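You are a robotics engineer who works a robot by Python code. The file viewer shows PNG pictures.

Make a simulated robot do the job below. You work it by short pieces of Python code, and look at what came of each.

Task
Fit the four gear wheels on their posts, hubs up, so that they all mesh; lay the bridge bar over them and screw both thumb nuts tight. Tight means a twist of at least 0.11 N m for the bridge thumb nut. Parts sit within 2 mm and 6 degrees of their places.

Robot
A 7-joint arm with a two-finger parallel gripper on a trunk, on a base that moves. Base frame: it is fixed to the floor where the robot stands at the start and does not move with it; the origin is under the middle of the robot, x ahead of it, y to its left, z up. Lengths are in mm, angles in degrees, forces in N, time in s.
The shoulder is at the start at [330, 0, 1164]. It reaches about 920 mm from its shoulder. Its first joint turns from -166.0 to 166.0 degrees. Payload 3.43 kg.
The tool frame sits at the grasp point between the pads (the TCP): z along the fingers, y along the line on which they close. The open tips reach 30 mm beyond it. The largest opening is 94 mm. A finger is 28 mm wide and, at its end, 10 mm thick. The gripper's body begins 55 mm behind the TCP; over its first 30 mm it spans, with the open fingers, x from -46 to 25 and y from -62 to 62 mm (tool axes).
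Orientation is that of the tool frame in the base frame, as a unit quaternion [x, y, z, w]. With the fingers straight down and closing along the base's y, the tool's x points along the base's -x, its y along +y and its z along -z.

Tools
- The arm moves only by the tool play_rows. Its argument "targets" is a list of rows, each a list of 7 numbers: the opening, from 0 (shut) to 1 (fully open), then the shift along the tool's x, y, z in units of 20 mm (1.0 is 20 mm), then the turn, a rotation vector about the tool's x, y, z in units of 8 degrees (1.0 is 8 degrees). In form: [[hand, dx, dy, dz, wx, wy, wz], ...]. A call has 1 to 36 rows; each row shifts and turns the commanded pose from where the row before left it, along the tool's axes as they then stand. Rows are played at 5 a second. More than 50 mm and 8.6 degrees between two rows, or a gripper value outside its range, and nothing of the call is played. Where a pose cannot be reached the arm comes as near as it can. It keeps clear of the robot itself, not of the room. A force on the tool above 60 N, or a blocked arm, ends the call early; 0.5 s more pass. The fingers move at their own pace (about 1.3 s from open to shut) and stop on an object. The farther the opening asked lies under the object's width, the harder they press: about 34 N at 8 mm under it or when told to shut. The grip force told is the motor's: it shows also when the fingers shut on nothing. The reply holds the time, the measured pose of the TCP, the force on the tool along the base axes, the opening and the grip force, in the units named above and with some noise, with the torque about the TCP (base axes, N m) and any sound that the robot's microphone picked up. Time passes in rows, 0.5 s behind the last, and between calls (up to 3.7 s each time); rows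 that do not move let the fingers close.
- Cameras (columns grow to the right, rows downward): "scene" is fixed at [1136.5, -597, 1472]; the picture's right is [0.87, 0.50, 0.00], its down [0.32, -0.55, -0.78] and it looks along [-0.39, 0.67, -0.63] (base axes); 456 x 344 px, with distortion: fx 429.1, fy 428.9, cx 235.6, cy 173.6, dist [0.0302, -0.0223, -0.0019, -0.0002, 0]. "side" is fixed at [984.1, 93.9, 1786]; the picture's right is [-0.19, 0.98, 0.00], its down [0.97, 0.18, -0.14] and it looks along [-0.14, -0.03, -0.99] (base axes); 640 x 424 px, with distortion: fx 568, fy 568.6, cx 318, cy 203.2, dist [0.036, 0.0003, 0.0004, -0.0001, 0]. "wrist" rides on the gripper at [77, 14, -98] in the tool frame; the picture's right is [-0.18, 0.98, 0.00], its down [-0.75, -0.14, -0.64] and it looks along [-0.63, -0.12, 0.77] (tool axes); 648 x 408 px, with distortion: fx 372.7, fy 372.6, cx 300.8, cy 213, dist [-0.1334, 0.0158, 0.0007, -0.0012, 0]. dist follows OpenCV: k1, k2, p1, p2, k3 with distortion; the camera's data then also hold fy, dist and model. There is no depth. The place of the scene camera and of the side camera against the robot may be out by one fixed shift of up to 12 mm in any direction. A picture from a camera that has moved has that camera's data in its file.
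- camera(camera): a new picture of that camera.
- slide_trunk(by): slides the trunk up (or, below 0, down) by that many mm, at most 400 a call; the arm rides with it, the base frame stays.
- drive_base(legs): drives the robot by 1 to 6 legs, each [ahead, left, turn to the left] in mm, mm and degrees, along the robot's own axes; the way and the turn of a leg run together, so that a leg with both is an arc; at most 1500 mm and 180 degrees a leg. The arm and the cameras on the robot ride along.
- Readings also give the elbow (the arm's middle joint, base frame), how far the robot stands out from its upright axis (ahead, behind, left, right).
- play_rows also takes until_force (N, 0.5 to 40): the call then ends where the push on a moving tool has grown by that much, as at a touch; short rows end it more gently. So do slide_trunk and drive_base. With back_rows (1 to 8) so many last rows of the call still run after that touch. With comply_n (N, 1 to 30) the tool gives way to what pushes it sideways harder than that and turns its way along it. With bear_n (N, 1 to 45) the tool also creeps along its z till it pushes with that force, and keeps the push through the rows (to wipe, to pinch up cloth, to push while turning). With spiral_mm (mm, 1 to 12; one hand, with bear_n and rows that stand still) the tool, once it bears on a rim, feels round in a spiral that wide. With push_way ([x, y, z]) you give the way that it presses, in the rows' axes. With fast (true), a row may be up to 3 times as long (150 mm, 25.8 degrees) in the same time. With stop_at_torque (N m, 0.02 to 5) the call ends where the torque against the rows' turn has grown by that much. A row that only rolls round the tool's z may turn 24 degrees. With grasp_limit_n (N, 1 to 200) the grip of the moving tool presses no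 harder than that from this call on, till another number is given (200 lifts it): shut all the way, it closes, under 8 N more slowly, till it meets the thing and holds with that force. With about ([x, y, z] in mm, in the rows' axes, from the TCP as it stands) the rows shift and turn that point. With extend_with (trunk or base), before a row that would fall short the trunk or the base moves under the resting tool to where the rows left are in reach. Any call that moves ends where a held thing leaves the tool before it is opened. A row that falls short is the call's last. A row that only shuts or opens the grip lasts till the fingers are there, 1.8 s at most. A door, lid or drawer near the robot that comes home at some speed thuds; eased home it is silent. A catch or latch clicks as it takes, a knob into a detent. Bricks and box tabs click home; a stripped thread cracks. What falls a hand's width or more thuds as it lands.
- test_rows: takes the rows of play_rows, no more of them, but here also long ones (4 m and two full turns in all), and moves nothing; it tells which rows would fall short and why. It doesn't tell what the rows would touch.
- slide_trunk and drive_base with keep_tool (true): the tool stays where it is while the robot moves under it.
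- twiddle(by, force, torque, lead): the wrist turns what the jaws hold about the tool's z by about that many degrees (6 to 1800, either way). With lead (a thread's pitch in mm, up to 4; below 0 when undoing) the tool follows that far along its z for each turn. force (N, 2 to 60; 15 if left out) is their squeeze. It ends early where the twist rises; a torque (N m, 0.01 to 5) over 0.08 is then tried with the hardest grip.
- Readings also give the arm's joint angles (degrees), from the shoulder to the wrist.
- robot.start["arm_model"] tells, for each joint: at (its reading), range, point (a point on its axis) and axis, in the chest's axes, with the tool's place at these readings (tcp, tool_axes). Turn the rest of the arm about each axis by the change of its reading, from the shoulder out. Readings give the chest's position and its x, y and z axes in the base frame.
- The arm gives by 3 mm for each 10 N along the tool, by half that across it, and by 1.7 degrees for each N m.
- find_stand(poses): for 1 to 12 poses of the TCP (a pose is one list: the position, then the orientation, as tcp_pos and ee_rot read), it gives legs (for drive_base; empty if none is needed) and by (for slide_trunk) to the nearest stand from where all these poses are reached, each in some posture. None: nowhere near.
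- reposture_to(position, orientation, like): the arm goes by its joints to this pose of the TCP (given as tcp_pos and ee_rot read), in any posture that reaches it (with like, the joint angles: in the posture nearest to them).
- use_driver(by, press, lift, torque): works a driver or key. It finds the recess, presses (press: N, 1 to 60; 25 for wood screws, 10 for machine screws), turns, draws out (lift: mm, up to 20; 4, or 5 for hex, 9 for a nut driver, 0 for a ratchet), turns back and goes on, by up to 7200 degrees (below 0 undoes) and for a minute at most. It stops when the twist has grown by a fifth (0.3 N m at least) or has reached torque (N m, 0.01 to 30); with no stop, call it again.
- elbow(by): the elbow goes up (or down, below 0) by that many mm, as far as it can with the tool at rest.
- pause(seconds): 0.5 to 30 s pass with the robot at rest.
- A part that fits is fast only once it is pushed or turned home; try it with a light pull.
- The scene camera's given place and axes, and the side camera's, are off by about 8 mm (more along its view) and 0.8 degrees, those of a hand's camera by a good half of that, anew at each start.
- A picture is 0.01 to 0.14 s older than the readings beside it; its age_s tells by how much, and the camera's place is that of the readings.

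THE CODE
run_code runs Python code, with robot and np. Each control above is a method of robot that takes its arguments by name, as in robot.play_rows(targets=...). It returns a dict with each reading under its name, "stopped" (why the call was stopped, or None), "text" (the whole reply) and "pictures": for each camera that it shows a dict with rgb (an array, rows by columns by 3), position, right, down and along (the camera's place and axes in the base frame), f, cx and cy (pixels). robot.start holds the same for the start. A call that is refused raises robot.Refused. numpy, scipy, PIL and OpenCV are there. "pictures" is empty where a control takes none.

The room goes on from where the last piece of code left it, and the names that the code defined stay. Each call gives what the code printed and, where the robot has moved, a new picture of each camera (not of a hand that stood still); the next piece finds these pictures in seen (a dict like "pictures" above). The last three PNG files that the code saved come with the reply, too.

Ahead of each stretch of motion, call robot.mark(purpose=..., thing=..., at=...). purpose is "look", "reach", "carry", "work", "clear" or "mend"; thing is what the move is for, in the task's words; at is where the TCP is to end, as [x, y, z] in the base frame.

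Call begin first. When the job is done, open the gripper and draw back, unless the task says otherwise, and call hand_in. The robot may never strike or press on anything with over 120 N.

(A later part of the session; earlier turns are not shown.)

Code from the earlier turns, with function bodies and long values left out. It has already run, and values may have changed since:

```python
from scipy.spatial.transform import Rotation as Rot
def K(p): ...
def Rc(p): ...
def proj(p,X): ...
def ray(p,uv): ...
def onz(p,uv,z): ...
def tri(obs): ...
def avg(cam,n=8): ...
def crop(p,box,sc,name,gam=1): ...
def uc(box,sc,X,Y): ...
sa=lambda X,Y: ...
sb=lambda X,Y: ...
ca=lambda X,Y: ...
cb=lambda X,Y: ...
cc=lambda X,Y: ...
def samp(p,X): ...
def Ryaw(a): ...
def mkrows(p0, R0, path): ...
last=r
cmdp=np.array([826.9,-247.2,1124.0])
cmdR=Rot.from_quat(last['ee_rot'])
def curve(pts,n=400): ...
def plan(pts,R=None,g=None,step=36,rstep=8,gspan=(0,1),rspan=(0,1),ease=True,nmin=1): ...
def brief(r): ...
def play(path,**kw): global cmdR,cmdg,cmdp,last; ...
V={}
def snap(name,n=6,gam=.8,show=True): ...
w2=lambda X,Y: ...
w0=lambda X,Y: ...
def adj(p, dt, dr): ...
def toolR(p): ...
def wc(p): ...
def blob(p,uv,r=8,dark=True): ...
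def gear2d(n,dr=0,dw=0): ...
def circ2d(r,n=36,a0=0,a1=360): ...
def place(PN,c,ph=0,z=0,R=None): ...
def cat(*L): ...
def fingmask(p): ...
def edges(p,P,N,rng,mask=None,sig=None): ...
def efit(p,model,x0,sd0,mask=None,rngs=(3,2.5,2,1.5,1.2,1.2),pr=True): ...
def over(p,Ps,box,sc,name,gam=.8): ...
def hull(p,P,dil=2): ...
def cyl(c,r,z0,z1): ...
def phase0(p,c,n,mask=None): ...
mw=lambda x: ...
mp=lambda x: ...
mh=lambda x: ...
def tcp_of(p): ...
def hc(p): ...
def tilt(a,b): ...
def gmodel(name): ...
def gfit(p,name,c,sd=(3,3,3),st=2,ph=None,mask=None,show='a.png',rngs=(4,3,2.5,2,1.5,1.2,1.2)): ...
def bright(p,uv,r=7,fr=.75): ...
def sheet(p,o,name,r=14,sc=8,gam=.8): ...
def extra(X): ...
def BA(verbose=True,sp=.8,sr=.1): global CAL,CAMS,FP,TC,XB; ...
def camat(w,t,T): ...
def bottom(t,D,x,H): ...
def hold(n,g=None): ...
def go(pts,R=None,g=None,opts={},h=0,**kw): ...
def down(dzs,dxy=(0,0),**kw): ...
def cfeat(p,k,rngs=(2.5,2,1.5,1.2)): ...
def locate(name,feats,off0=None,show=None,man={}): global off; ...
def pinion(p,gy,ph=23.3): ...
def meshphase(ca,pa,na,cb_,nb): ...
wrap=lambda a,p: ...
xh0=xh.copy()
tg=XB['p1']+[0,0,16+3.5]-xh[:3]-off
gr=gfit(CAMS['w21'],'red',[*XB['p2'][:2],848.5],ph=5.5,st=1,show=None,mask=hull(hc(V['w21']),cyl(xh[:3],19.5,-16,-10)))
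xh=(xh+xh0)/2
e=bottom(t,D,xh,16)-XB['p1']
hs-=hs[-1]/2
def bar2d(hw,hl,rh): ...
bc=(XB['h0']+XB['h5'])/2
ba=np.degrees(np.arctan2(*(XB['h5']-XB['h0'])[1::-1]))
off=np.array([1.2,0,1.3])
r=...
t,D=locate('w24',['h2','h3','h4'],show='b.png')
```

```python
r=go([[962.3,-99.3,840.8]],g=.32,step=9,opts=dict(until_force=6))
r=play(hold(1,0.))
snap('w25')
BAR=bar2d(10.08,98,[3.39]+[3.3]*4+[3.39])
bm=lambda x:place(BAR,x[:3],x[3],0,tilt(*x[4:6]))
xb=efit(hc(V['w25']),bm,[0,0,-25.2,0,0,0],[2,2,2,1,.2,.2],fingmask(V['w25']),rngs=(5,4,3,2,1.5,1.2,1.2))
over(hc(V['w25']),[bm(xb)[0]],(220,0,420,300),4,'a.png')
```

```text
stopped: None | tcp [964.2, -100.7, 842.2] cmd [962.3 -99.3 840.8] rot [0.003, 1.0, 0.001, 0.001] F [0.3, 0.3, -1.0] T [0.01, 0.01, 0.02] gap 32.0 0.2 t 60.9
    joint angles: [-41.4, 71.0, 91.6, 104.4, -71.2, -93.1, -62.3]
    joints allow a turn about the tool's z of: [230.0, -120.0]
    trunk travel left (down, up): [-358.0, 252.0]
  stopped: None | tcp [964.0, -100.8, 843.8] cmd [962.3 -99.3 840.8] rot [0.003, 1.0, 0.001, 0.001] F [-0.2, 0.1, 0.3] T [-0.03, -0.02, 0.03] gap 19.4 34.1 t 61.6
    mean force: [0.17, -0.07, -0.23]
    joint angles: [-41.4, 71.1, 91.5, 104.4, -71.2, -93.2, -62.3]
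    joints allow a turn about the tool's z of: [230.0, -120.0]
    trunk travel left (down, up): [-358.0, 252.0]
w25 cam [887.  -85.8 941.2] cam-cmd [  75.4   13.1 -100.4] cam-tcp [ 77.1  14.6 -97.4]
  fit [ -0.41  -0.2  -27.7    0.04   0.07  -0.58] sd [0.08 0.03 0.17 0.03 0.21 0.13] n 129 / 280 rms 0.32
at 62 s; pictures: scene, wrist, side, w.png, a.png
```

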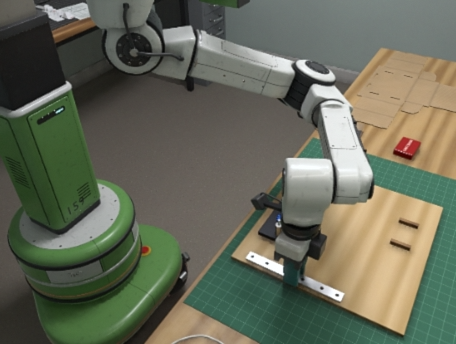

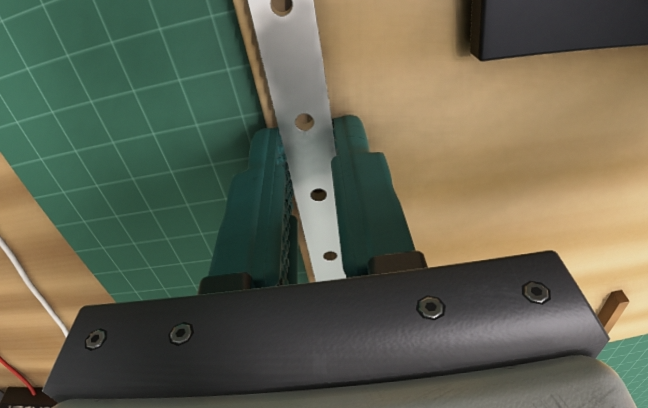

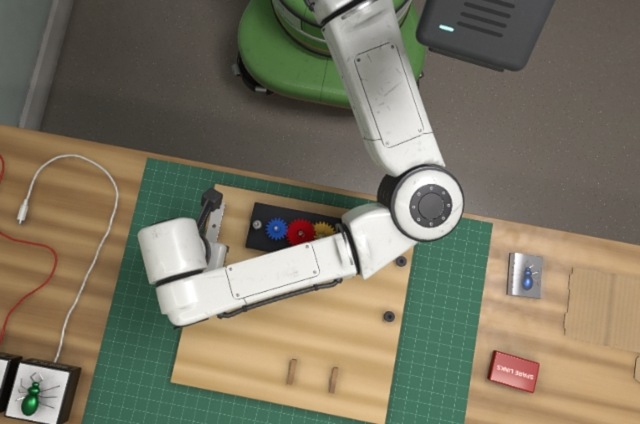

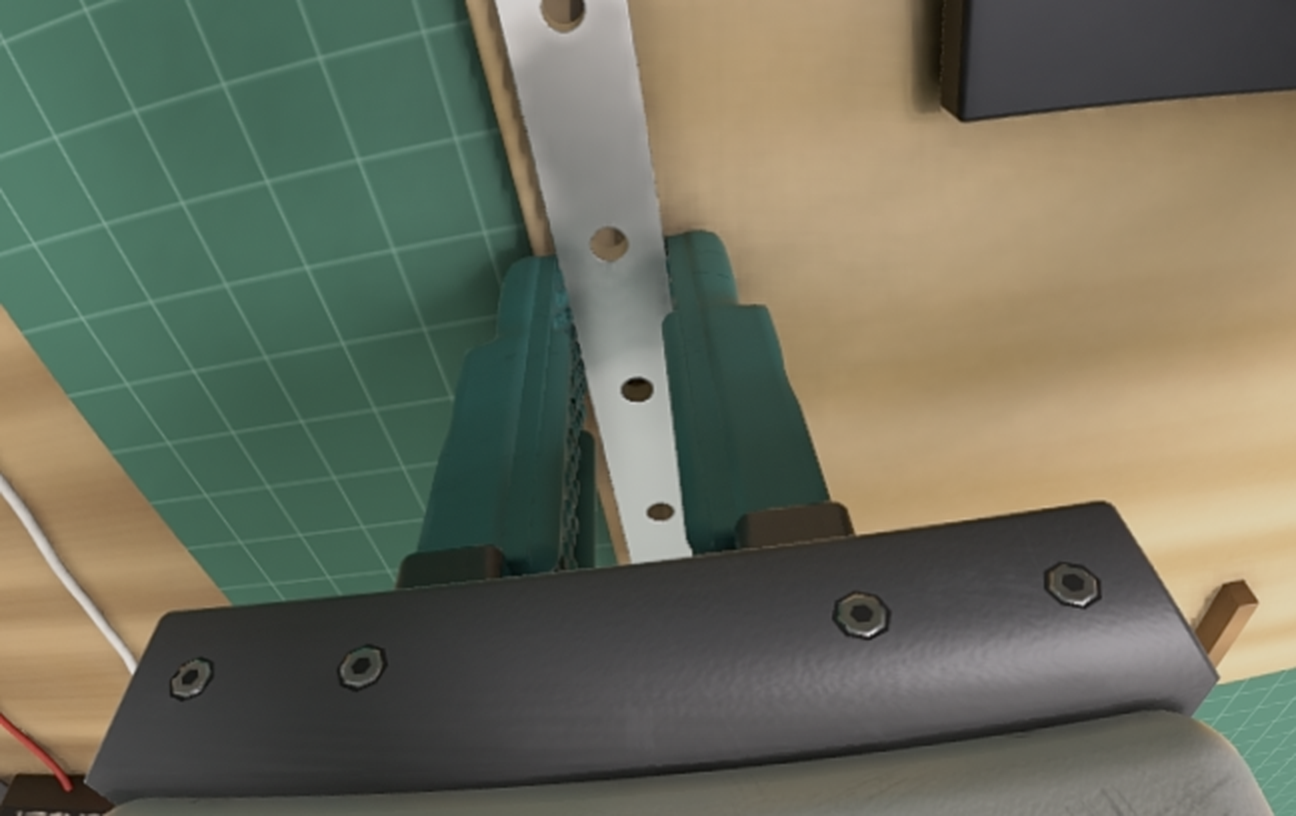

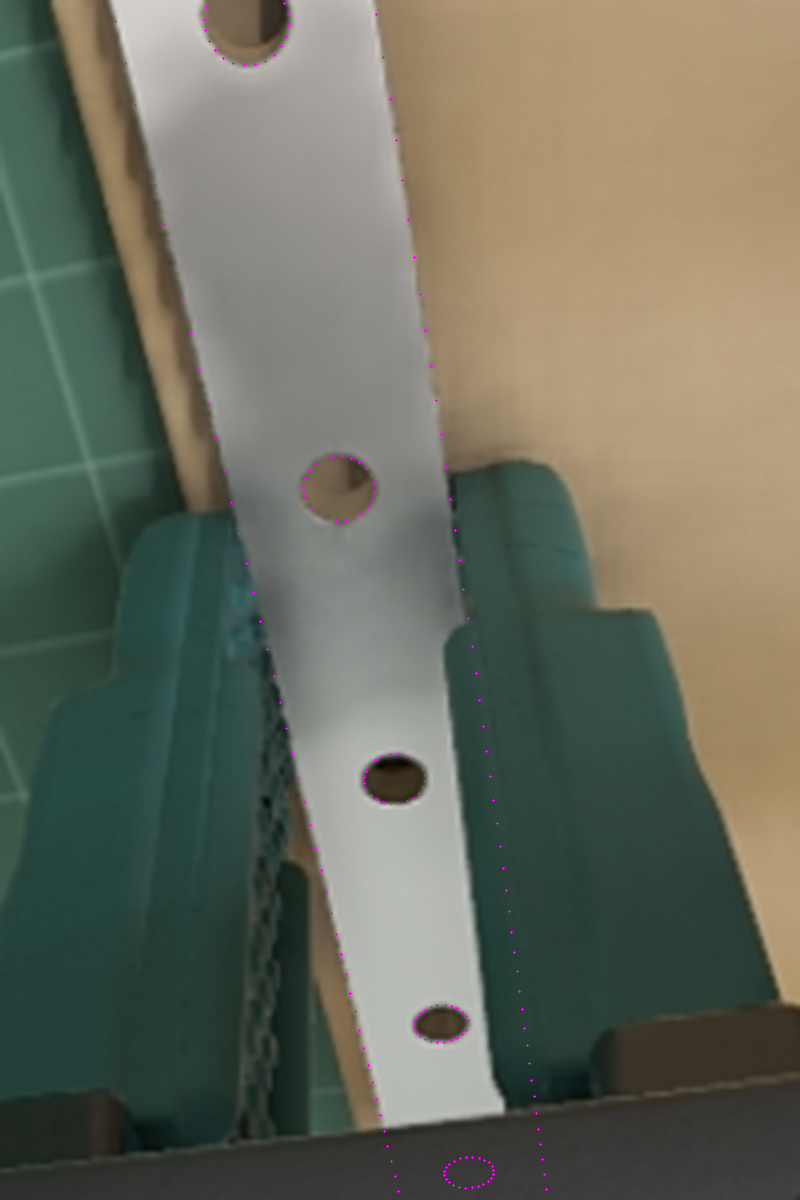

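```python
HO=(BAR[0][136:],BAR[1][136:])
def hm(x):
    P=HO[0]+HO[1]*x[6];return place((P,HO[1]),x[:3],x[3],0,tilt(*x[4:6]))
for st in(.03,2):
    xb=efit(hc(V['w25']),hm,[-.4,-.2,-27.5,0,0,0,0],[2,2,2,1,.1,st,.3],fingmask(V['w25']))
t,D=locate('w25',['h2','h3','h4'],man={'plate10':w2(962,122)})
print(last['joint angles'])
crop(seen['scene'],(265,235,325,295),14,'a.png');
```

```text
fit [ -0.95  -0.16 -26.72  -0.05   0.01  -0.01   0.13] sd [0.07 0.03 0.12 0.04 0.1  0.03 0.02] n 86 / 144 rms 0.27
  fit [ -0.76  -0.18 -27.1   -0.02   0.01  -0.32   0.13] sd [0.12 0.03 0.23 0.04 0.1  0.17 0.02] n 86 / 144 rms 0.25
w25 tcp [964.09 -99.79 842.57] off [ 1.79 -0.49  1.77] rot [0.01 0.03 0.02] res {'plate10': 0.05, 'h2': 0.13, 'h3': 0.11, 'h4': 0.08}
[-41.4, 71.1, 91.5, 104.4, -71.2, -93.2, -62.3]
at 62 s; pictures: a.png
```

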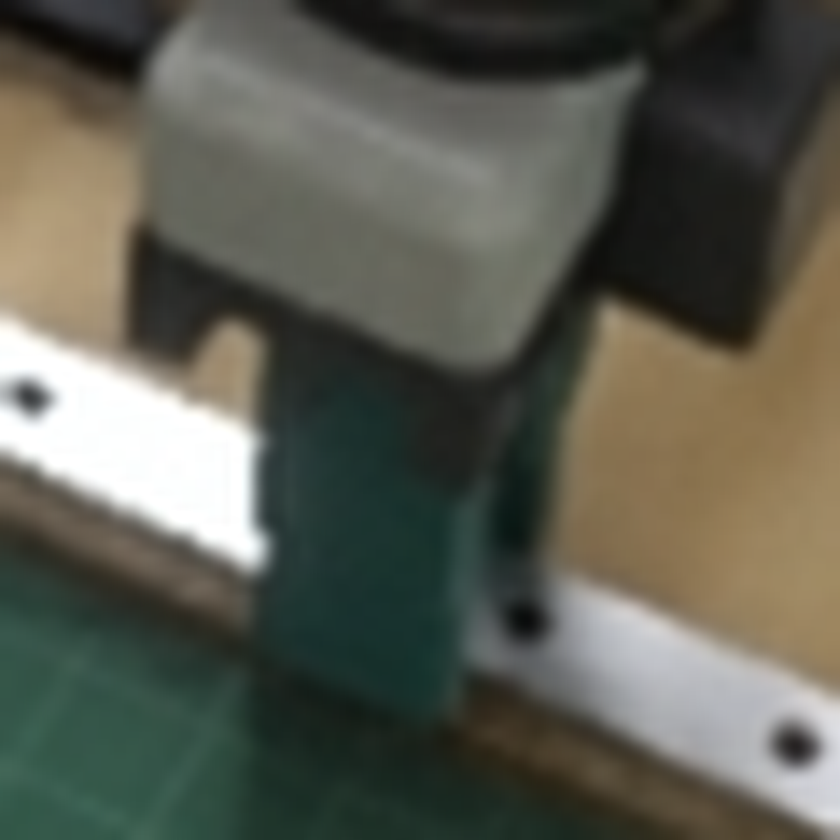

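```python
xb=np.array([-.95,-.16,-26.72,-.03,0,0,.13])
pc=(XB['sA']+XB['sB'])/2;pa=np.degrees(np.arctan2(*(XB['sB']-XB['sA'])[1::-1]));print(pc,pa)
robot.mark(purpose='carry',thing='bridge bar',at=[893.7,65.6,881])
r=go([cmdp+[0,0,14]],step=7)
snap('w26',show=False)
x1=efit(hc(V['w26']),hm,xb,[2,2,2,1,.1,.3,.3],fingmask(V['w26']))
assert r['finger_gap']>18 and np.abs(x1[:3]-xb[:3]).max()<.8
off=np.array([1.0,.4,1.7]);Dz=Rot.from_euler('z',pa,degrees=True)
tg=pc+[0,0,6+5]-Dz.apply(xb[:3])-off
P=plan([cmdp+[0,0,62],[900,55,922],tg],Ryaw(pa+.15),step=26,rspan=(.2,.9),rstep=8.3);P+=[P[-1]]*2
print(len(P),robot.test_rows(targets=mkrows(cmdp,cmdR,P))['text'])
r=play(P)
snap('w27');
```

```text
[893.78420734  64.69199656 861.8184096 ] 90.12277849791356
  stopped: None | tcp [963.5, -99.6, 856.6] cmd [962.3 -99.3 854.8] rot [0.003, 1.0, 0.0, 0.001] F [0.8, -0.3, -0.6] T [0.02, -0.02, 0.02] gap 19.4 34.3 t 62.6
    joint angles: [-41.4, 71.9, 90.2, 105.2, -72.4, -94.4, -62.8]
    joints allow a turn about the tool's z of: [230.0, -120.0]
    trunk travel left (down, up): [-358.0, 252.0]
w26 cam [886.3 -85.4 955.8] cam-cmd [  76.1   13.5 -101. ] cam-tcp [ 77.3  13.8 -99.2]
  fit [ -0.84  -0.17 -26.95  -0.03   0.01  -0.18   0.1 ] sd [0.11 0.03 0.21 0.04 0.1  0.14 0.02] n 86 / 144 rms 0.21
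26 every row is in reach
  stopped: None | tcp [895.7, 64.2, 900.4] cmd [892.6  65.2 897.8] rot [0.708, -0.706, -0.002, 0.0] F [-0.1, 0.0, -0.9] T [0.0, 0.0, -0.01] gap 19.4 34.4 t 67.9
    mean force: [0.37, -0.1, -0.97]
    joint angles: [-71.3, 75.9, 90.4, 121.1, -77.7, -97.0, -139.1]
    joints allow a turn about the tool's z of: [80.0, -40.0]
    trunk travel left (down, up): [-358.0, 252.0]
w27 cam [881.6 -11.2 998.8] cam-cmd [  76.4   11.4 -101. ] cam-tcp [ 75.3  14.5 -98.4]
at 68 s; pictures: scene, wrist, side, w.png
```

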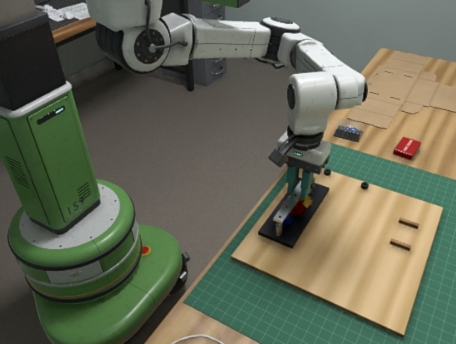

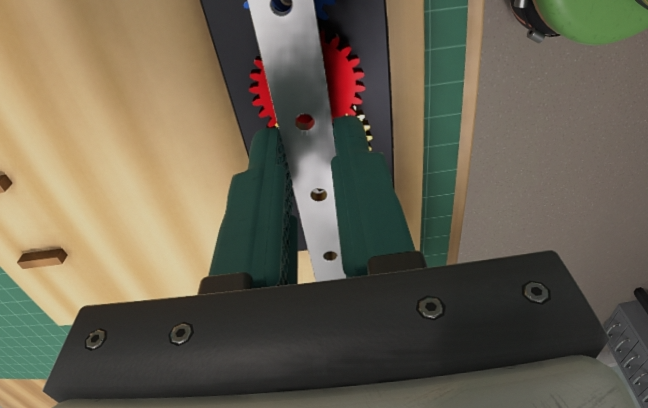

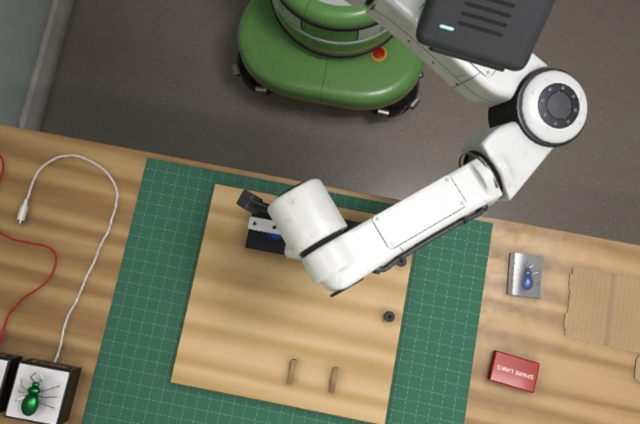

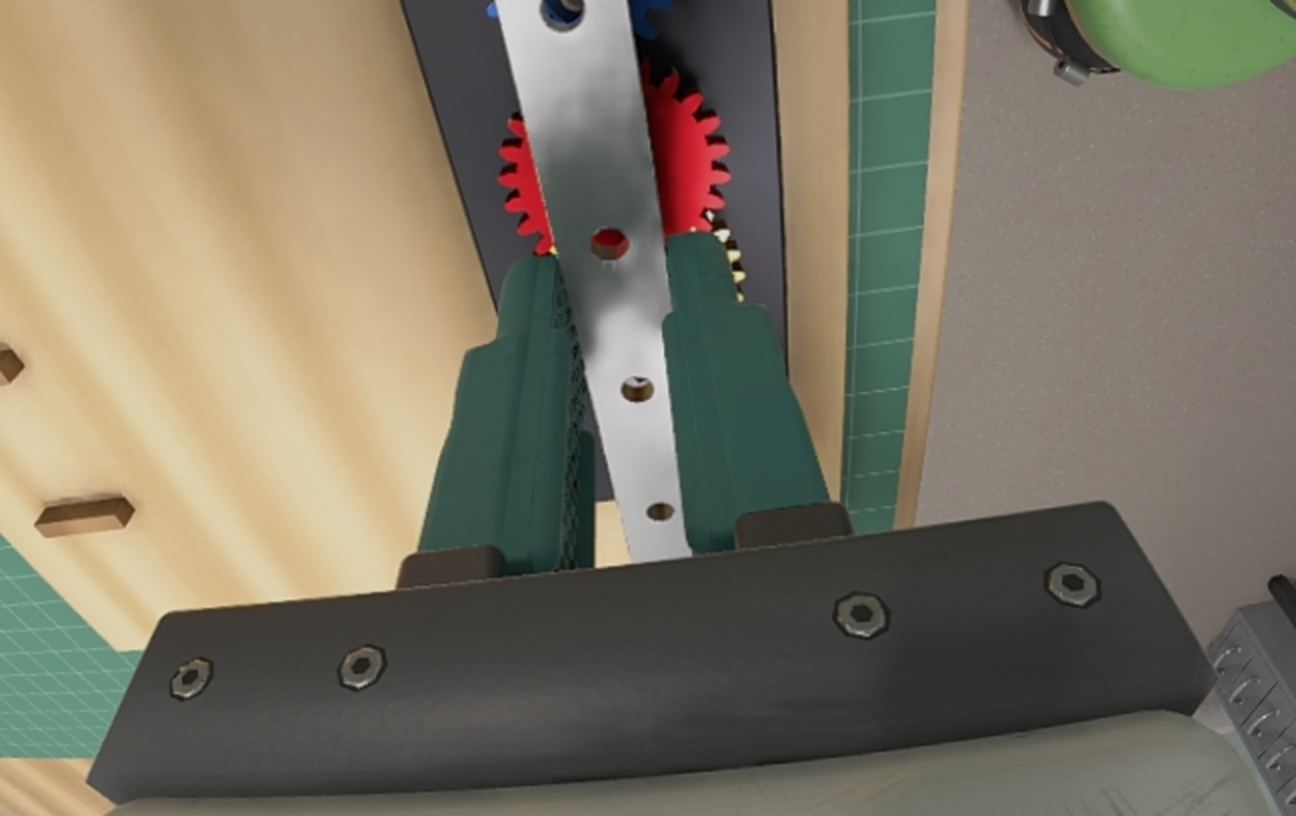

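```python
def rect2d(hl,hw,n=50):
    xs=np.linspace(-hl+2,hl-2,n);ys=np.linspace(-hw+2,hw-2,n)
    return np.vstack([np.c_[xs,0*xs+hw],np.c_[xs,0*xs-hw],np.c_[0*ys+hl,ys],np.c_[0*ys-hl,ys]]),np.repeat([[0,1],[0,-1],[1,0],[-1,0]],n,0).astype(float)
for k in('w5','w7','w11','w16','w21'):
    efit(CAMS[k],lambda x:place(rect2d(x[3],x[4]),[x[0],x[1],821.8],x[2]),[*pc[:2],pa,103.5,39.5],[1,1,1,2,2],fingmask(V[k]))
grs=[gfit(CAMS[k],'red',[*XB['p2'][:2],848.4],sd=(1,1,.1),ph=5.6,st=.3,show=None,mask=hull(hc(V[k]),cyl(xh[:3],19.5,-16,-10))) for k in('w21','w22','w23')]
gr=np.mean(grs,0)
G24=gear2d(24,-.05,.06);G26=gear2d(26,-.05,.06)
def locbar(name,show='a.png'):
    global off
    w=V[name];T0=Rot.from_matrix(toolR(w));t0=(tcp_of(wc(w))[0]+w['tcp']+w['cmdp']+off)/3
    x1=efit(hc(w),hm,xb,[2,2,2,1,.1,.3,.05],fingmask(w))
    m=fingmask(w)|hull(hc(w),np.vstack([bm(xb)[0][bm(xb)[0][:,0]>-70],bm(xb)[0][bm(xb)[0][:,0]>-70]-[0,0,6]]),2)
    p0=camat(w,t0,T0)
    def md(x):
        P,N=cat(place(G24,gr[:3]-[0,0,10],x[6]),place(rect2d(103.5,x[7],70),[*pc[:2],821.8],pa))
        Ri=Rot.from_rotvec(np.radians(x[3:6])).inv();return Ri.apply(P-t0-x[:3])+t0,Ri.apply(N)
    x=efit(p0,md,[0,0,0,0,0,0,gr[3],39.5],[2,2,1,.1,.1,.2,1,.2],m,rngs=(4,3,3,2,1.5,1.2,1.2))
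    if show: over(p0,[md(x)[0]],(190,0,430,270),4,show)
    t=t0+x[:3];T=Rot.from_rotvec(np.radians(x[3:6]))*T0;CAMS[name]=camat(w,t,T);off=t-w['cmdp'];D=T*Ryaw(0).inv()
    print('tcp',t.round(2),'off',off.round(2))
    for h,k in((hs[0],'sA'),(hs[-1],'sB')):
        print(k,(t+D.apply(place((np.array([[h,0]]),np.array([[1.,0]])),x1[:3],x1[3],-6,tilt(*x1[4:6]))[0][0])-XB[k]).round(2))
    return t,D
t,D=locbar('w27')
```

```text
fit [893.46  64.76  90.15 103.64  39.83] sd [0.03 0.03 0.02 0.03 0.03] n 154 / 200 rms 0.23
  fit [893.43  64.75  90.13 103.63  39.81] sd [0.03 0.03 0.02 0.02 0.03] n 157 / 200 rms 0.25
  fit [893.4   64.88  90.14 103.67  39.8 ] sd [0.03 0.03 0.02 0.03 0.03] n 175 / 200 rms 0.14
  fit [893.43  64.66  90.17 103.62  39.84] sd [0.03 0.02 0.03 0.02 0.03] n 157 / 200 rms 0.24
  fit [893.43  64.52  90.15 103.61  39.81] sd [0.03 0.03 0.04 0.03 0.04] n 141 / 200 rms 0.24
  fit [893.77  50.42 848.44   5.71  -0.12  -0.14] sd [0.05 0.03 0.1  0.04 0.12 0.11] n 288 / 324 rms 0.23
  fit [893.77  50.41 848.41   5.7    0.01  -0.13] sd [0.05 0.03 0.09 0.04 0.13 0.11] n 273 / 324 rms 0.24
  fit [893.73  50.38 848.43   5.66  -0.18  -0.18] sd [0.05 0.03 0.09 0.04 0.12 0.1 ] n 256 / 324 rms 0.28
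  fit [ -0.84  -0.18 -26.94   0.04   0.    -0.11   0.11] sd [0.1  0.03 0.21 0.04 0.1  0.14 0.02] n 86 / 144 rms 0.25
  fit [-0.49 -0.5  -1.21 -0.   -0.47  0.02  5.91 39.7 ] sd [0.11 0.08 0.2  0.07 0.08 0.06 0.07 0.05] n 208 / 568 rms 0.2
tcp [894.42  64.74 899.04] off [ 1.79 -0.5   1.21]
sA [ 1.06 -0.76  4.08]
sB [ 1.03 -0.78  4.49]
at 68 s; pictures: a.png
```

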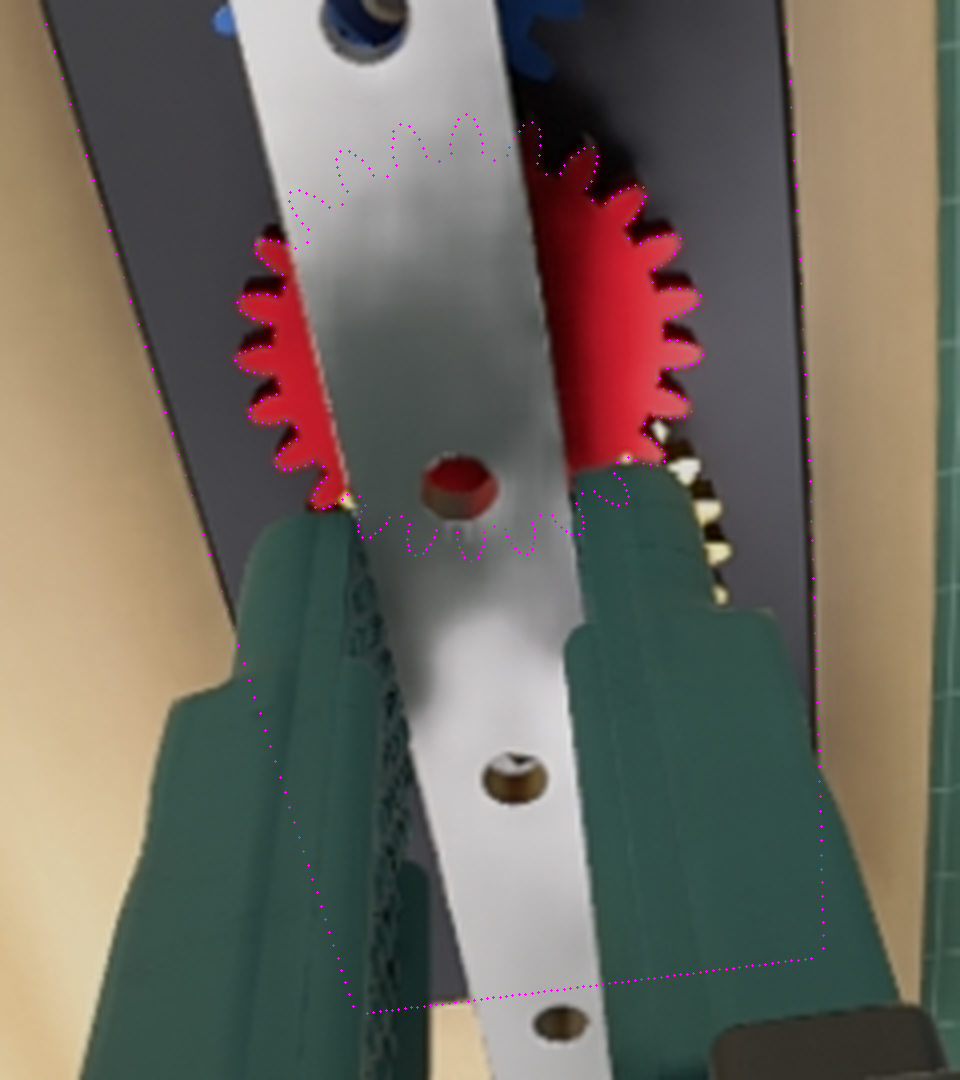

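```python
r=go([cmdp+[-1.05,0,-3.2]],nmin=3)
snap('w28',show=False)
t,D=locbar('w28')
```

```text
stopped: None | tcp [893.6, 63.8, 895.5] cmd [891.6  65.2 894.6] rot [0.708, -0.706, -0.002, 0.0] F [-0.6, 0.2, 0.0] T [0.02, -0.01, 0.01] gap 19.4 34.6 t 68.8
    joint angles: [-71.6, 75.5, 90.9, 121.4, -77.1, -96.8, -139.1]
    joints allow a turn about the tool's z of: [80.0, -40.0]
    trunk travel left (down, up): [-358.0, 252.0]
w28 cam [879.1 -11.9 994.7] cam-cmd [  77.1   12.8 -100.1] cam-tcp [ 75.6  14.9 -99.2]
  fit [ -0.75  -0.19 -27.1    0.06   0.    -0.17   0.12] sd [0.1  0.03 0.21 0.04 0.1  0.15 0.02] n 86 / 144 rms 0.26
  fit [-0.88 -0.19 -1.08 -0.02 -0.51  0.14  5.95 39.74] sd [0.11 0.08 0.2  0.07 0.08 0.06 0.07 0.05] n 199 / 568 rms 0.18
tcp [892.42  64.41 894.98] off [ 0.85 -0.83  0.34]
sA [-0.9  -0.95 -0.33]
sB [-0.98 -0.97  0.45]
at 69 s; pictures: scene, wrist, side, a.png
```

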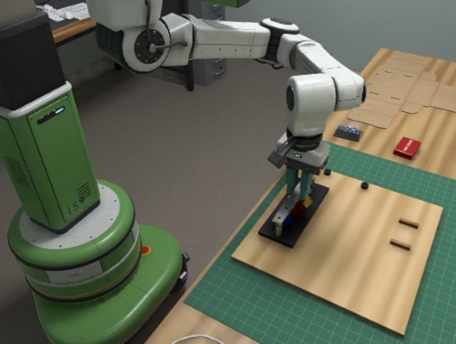

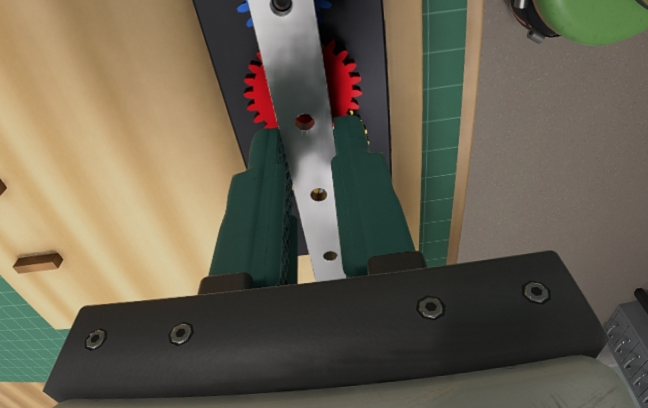

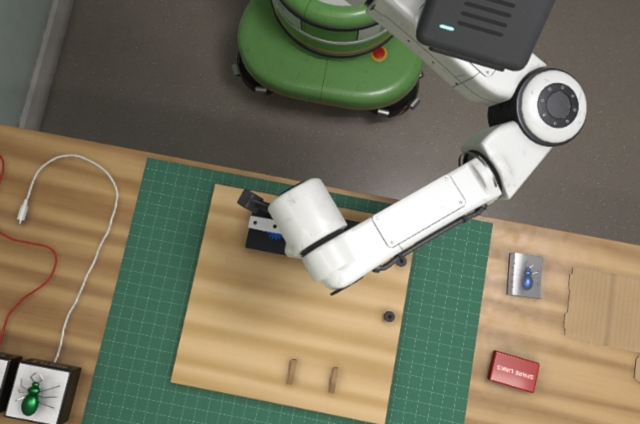

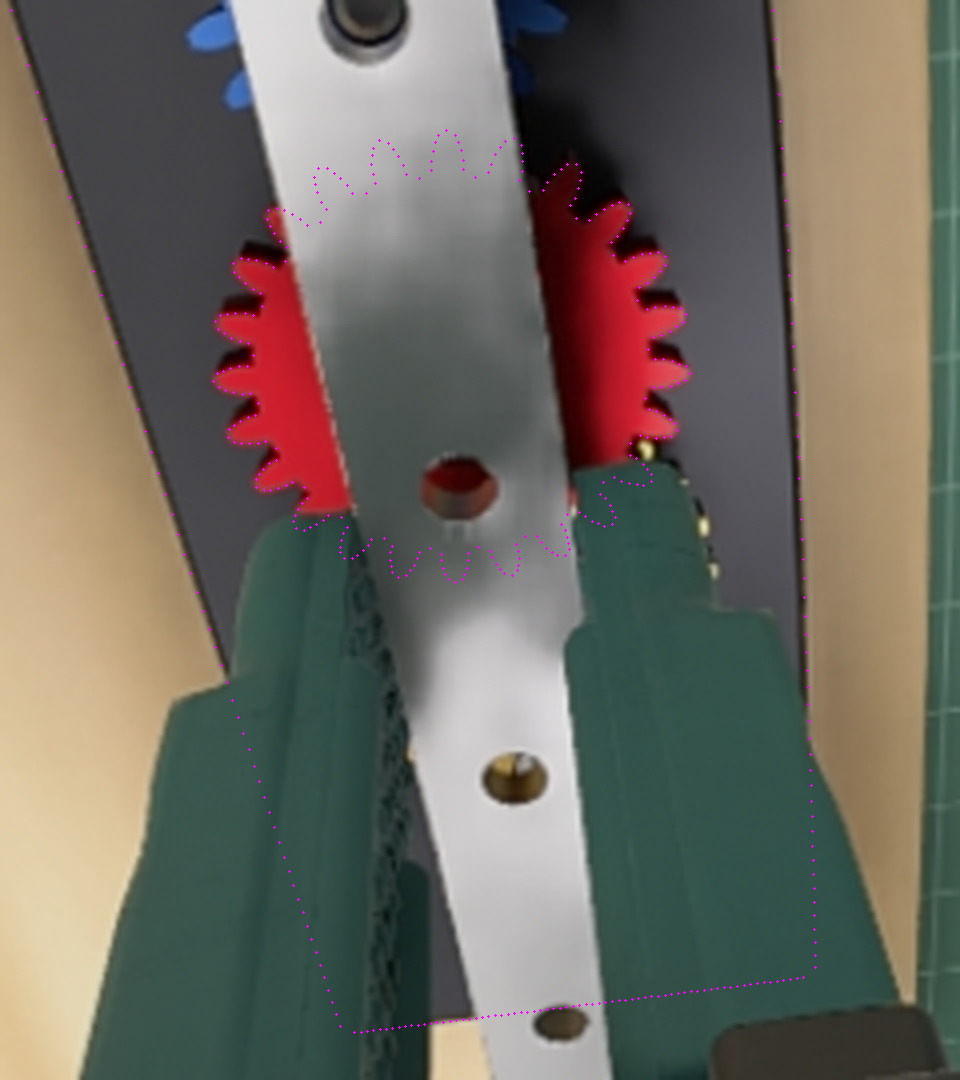

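```python
r=go([cmdp+[.7,.8,-.3]],nmin=2)
snap('w29',show=False)
t,D=locbar('w29',show=None)
over(CAMS['w29'],[place(circ2d(2.0),XB['p1'])[0],place(circ2d(2.85),XB['p1']-[0,0,1])[0]],(255,0,310,35),16,'a.png')
```

```text
stopped: None | tcp [894.4, 64.6, 896.0] cmd [892.3  66.  894.3] rot [0.708, -0.706, -0.001, 0.0] F [0.2, -0.1, -0.8] T [0.02, 0.02, 0.01] gap 19.4 34.0 t 69.3
    joint angles: [-71.5, 75.6, 90.8, 121.2, -77.2, -96.8, -139.0]
    joints allow a turn about the tool's z of: [80.0, -40.0]
    trunk travel left (down, up): [-358.0, 252.0]
w29 cam [879.6 -11.8 994.8] cam-cmd [  77.8   13.  -100.5] cam-tcp [ 76.3  15.2 -98.8]
  fit [ -0.75  -0.19 -27.1    0.06   0.    -0.2    0.12] sd [0.1  0.03 0.21 0.04 0.1  0.15 0.02] n 86 / 144 rms 0.25
  fit [-0.25  0.21 -0.49  0.09 -0.65  0.14  5.94 39.71] sd [0.11 0.08 0.2  0.08 0.08 0.06 0.08 0.05] n 200 / 568 rms 0.19
tcp [893.34  65.18 895.3 ] off [ 1.07 -0.86  0.96]
sA [ 0.12 -0.22  0.04]
sB [-0.12 -0.23  0.72]
at 69 s; pictures: scene, wrist, side, a.png
```

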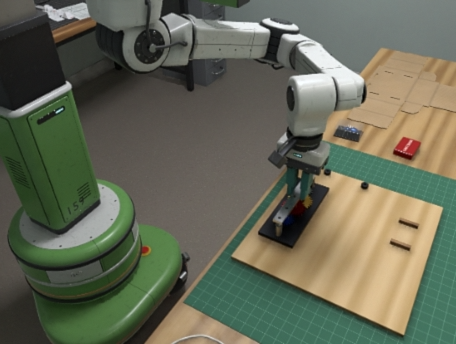

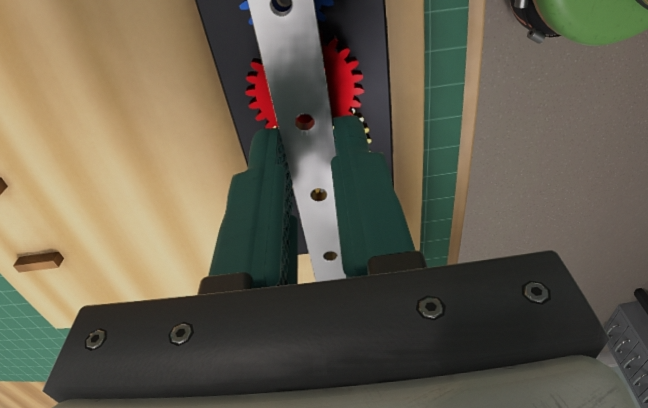

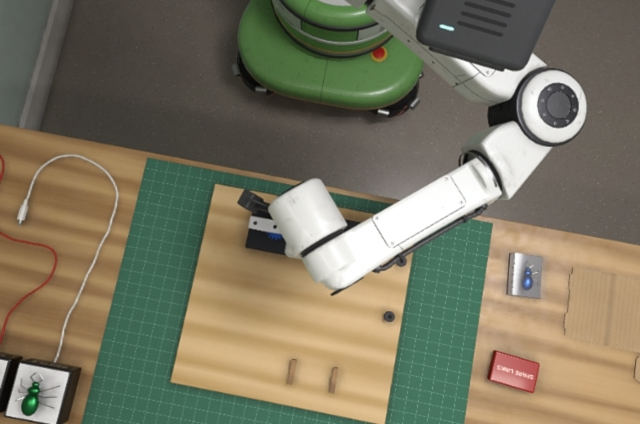

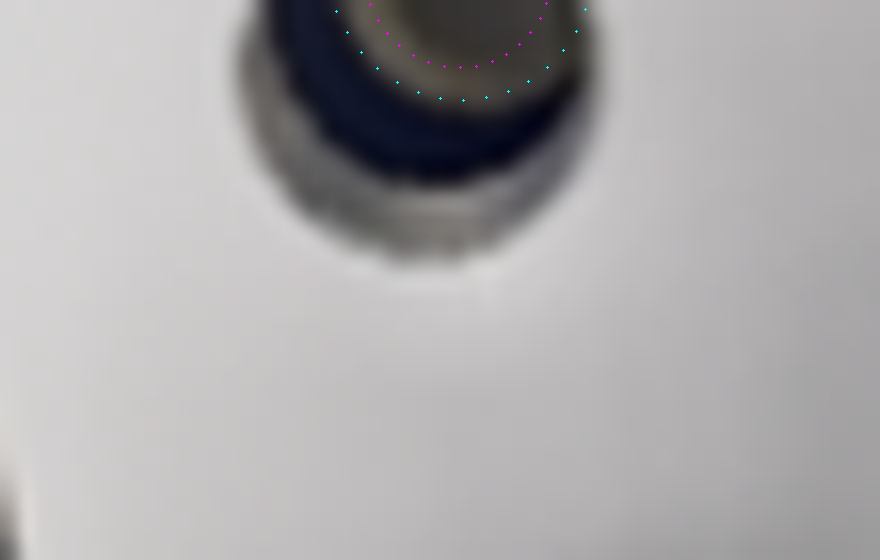

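```python
r=down([.6,1,1.2,1.5,1.5,1.5,1.2,1.2,1.5,1.5,1.2,.8],dxy=(-.25,.2),until_force=7)
snap('w30')
t,D=locbar('w30',show=None)
C1=avg('scene',6);crop(C1,(255,160,345,260),10,'a.png',.7);
```

```text
stopped: None | tcp [894.7, 65.4, 882.3] cmd [892.   66.2 879.6] rot [0.708, -0.706, -0.001, 0.0] F [-0.4, 1.0, -0.2] T [0.03, -0.02, 0.0] gap 19.4 34.1 t 72.0
    joint angles: [-71.9, 75.3, 92.7, 120.7, -76.0, -95.3, -138.5]
    joints allow a turn about the tool's z of: [90.0, -40.0]
    trunk travel left (down, up): [-358.0, 252.0]
w30 cam [878.  -10.4 979.8] cam-cmd [  76.6   14.4 -100.2] cam-tcp [ 75.7  17.1 -97.5]
  fit [ -0.97  -0.11 -26.81   0.05  -0.01  -0.01   0.14] sd [0.1  0.03 0.19 0.04 0.1  0.13 0.02] n 85 / 144 rms 0.19
  fit [ 0.41  0.2  -0.21  0.06 -0.39  0.07  5.94 39.73] sd [0.08 0.06 0.16 0.06 0.07 0.05 0.07 0.05] n 197 / 568 rms 0.21
tcp [893.6   65.95 881.32] off [ 1.58 -0.29  1.68]
sA [  0.23   0.29 -13.3 ]
sB [ -0.02   0.27 -13.33]
at 72 s; pictures: scene, wrist, side, w.png, a.png
```

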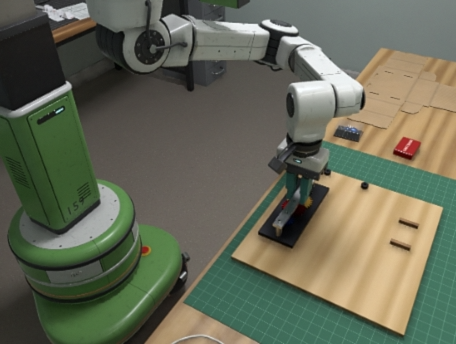

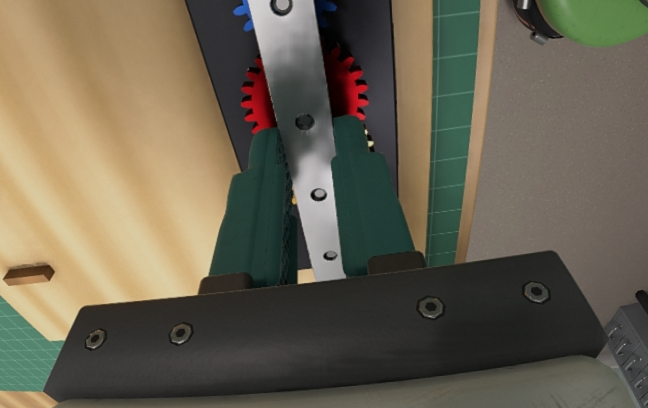

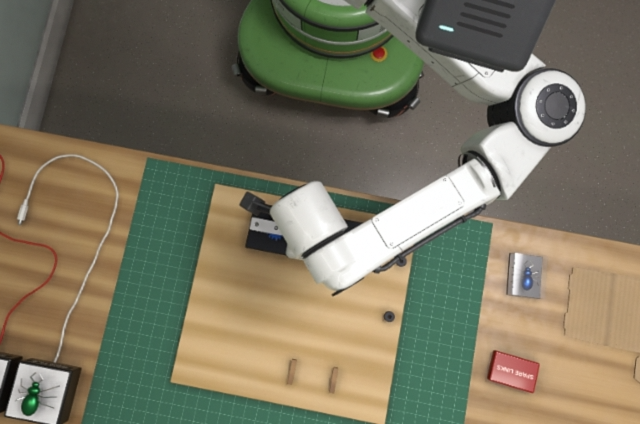

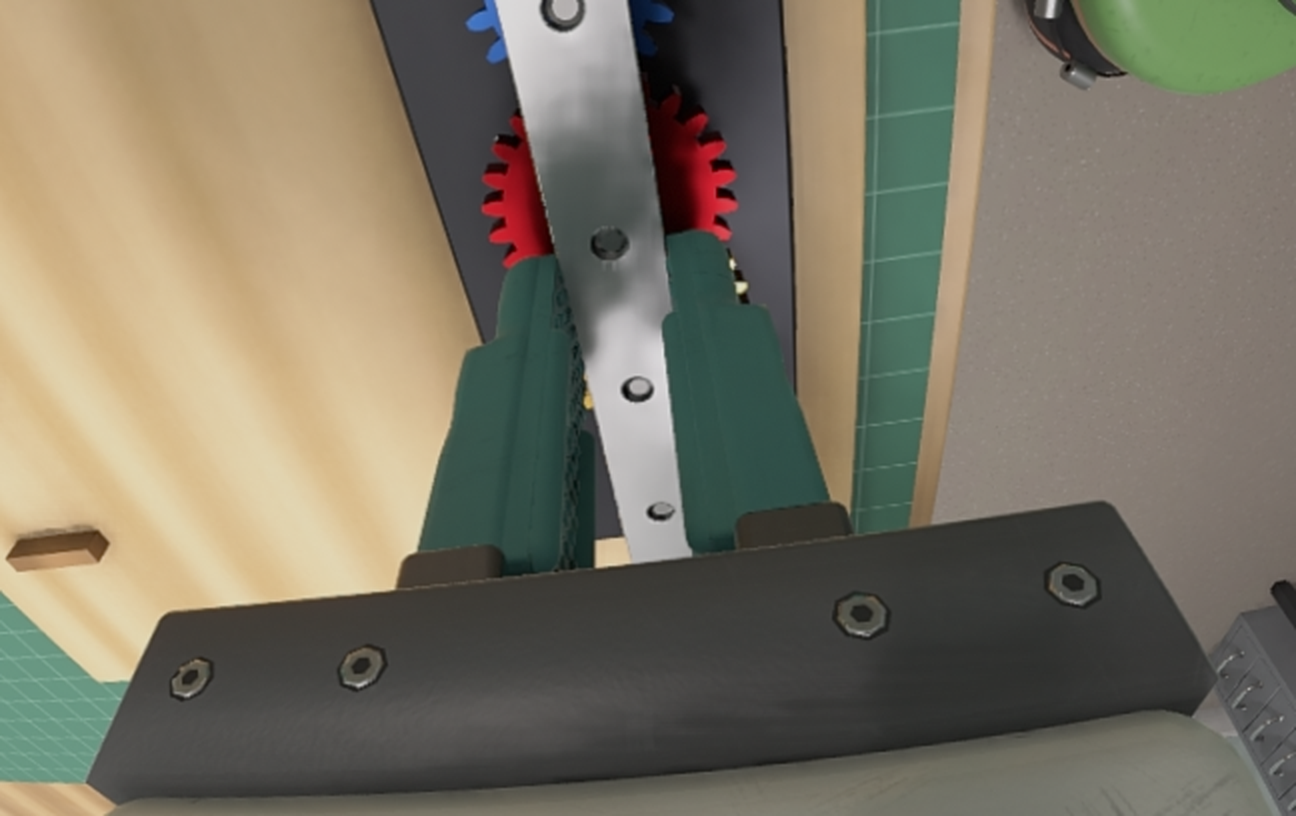

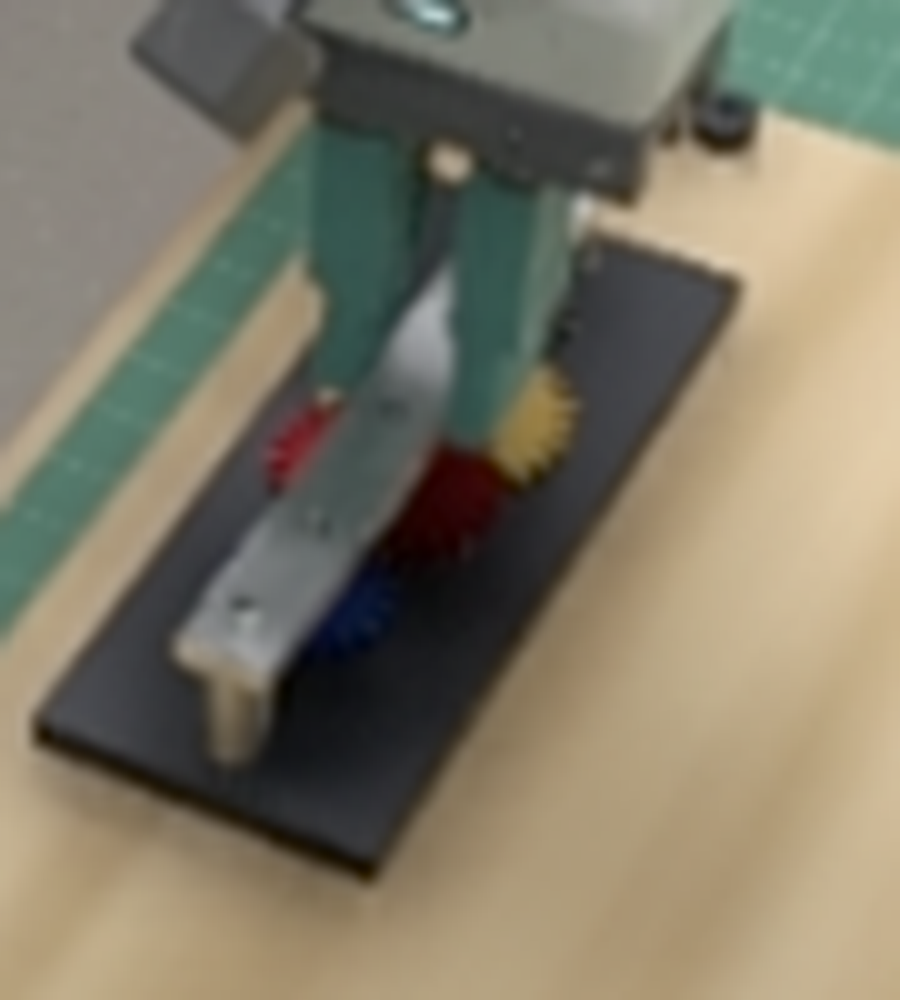

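```python
nm=lambda x:cat(place(circ2d(x[3],36),x[:3]),place(circ2d(x[4],72),x[:3]))
for k,n in(('w13','nut1'),('w11','nut1'),('w4','nut2')):
    xn=efit(CAMS[k] if k in CAMS else wc(V[k]),nm,[*XB[n],3.2,9],[2,2,.05,1,1])
over(CAMS['w13'],[place(circ2d(xn[4],72),XB['nut1'],z=z)[0] for z in(0,-11)],(500,90,570,160),12,'a.png',.6)
robot.mark(purpose='clear',thing='bridge bar',at=[894,66,905])
p_=cmdp-[.1,.1,.4]
r=play([(p_,cmdR,0.),(p_,cmdR,.32)])
robot.mark(purpose='reach',thing='first thumb nut',at=[906,226.5,842])
off=np.array([1.4,-.5,1.5])
r=go([cmdp+[0,0,34],[905,222,916],np.array([*XB['nut1'][:2],862])-off],Ryaw(90),step=28,h=1)
snap('w31');
```

```text
fit [905.94 226.57 821.02   3.15   8.63] sd [0.04 0.04 0.05 0.03 0.03] n 104 / 108 rms 0.3
  fit [905.89 226.59 821.02   3.13   8.67] sd [0.04 0.04 0.05 0.03 0.03] n 104 / 108 rms 0.29
  fit [1001.7   222.72  821.02    3.21    8.69] sd [0.04 0.05 0.05 0.03 0.03] n 101 / 108 rms 0.3
  stopped: None | tcp [893.3, 66.1, 881.6] cmd [891.9  66.1 879.2] rot [0.708, -0.706, -0.001, 0.0] F [0.0, -0.2, -1.2] T [0.03, -0.03, -0.01] gap 30.3 0.0 t 72.9
    joint angles: [-71.9, 75.2, 92.8, 120.7, -75.9, -95.3, -138.5]
    joints allow a turn about the tool's z of: [90.0, -40.0]
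    trunk travel left (down, up): [-358.0, 252.0]
  stopped: None | tcp [905.7, 226.6, 862.3] cmd [904.5 227.1 860.5] rot [0.708, -0.706, -0.001, 0.0] F [-0.2, 0.2, 0.1] T [0.01, 0.01, -0.02] gap 30.3 0.0 t 75.7
    joint angles: [-87.5, 76.3, 93.3, 106.1, -75.9, -90.8, -108.9]
    joints allow a turn about the tool's z of: [110.0, -70.0]
    trunk travel left (down, up): [-358.0, 252.0]
w31 cam [891.2 149.8 960.9] cam-cmd [  77.3   13.3 -100.4] cam-tcp [ 76.8  14.5 -98.6]
at 76 s; pictures: scene, wrist, side, a.png, w.png
```

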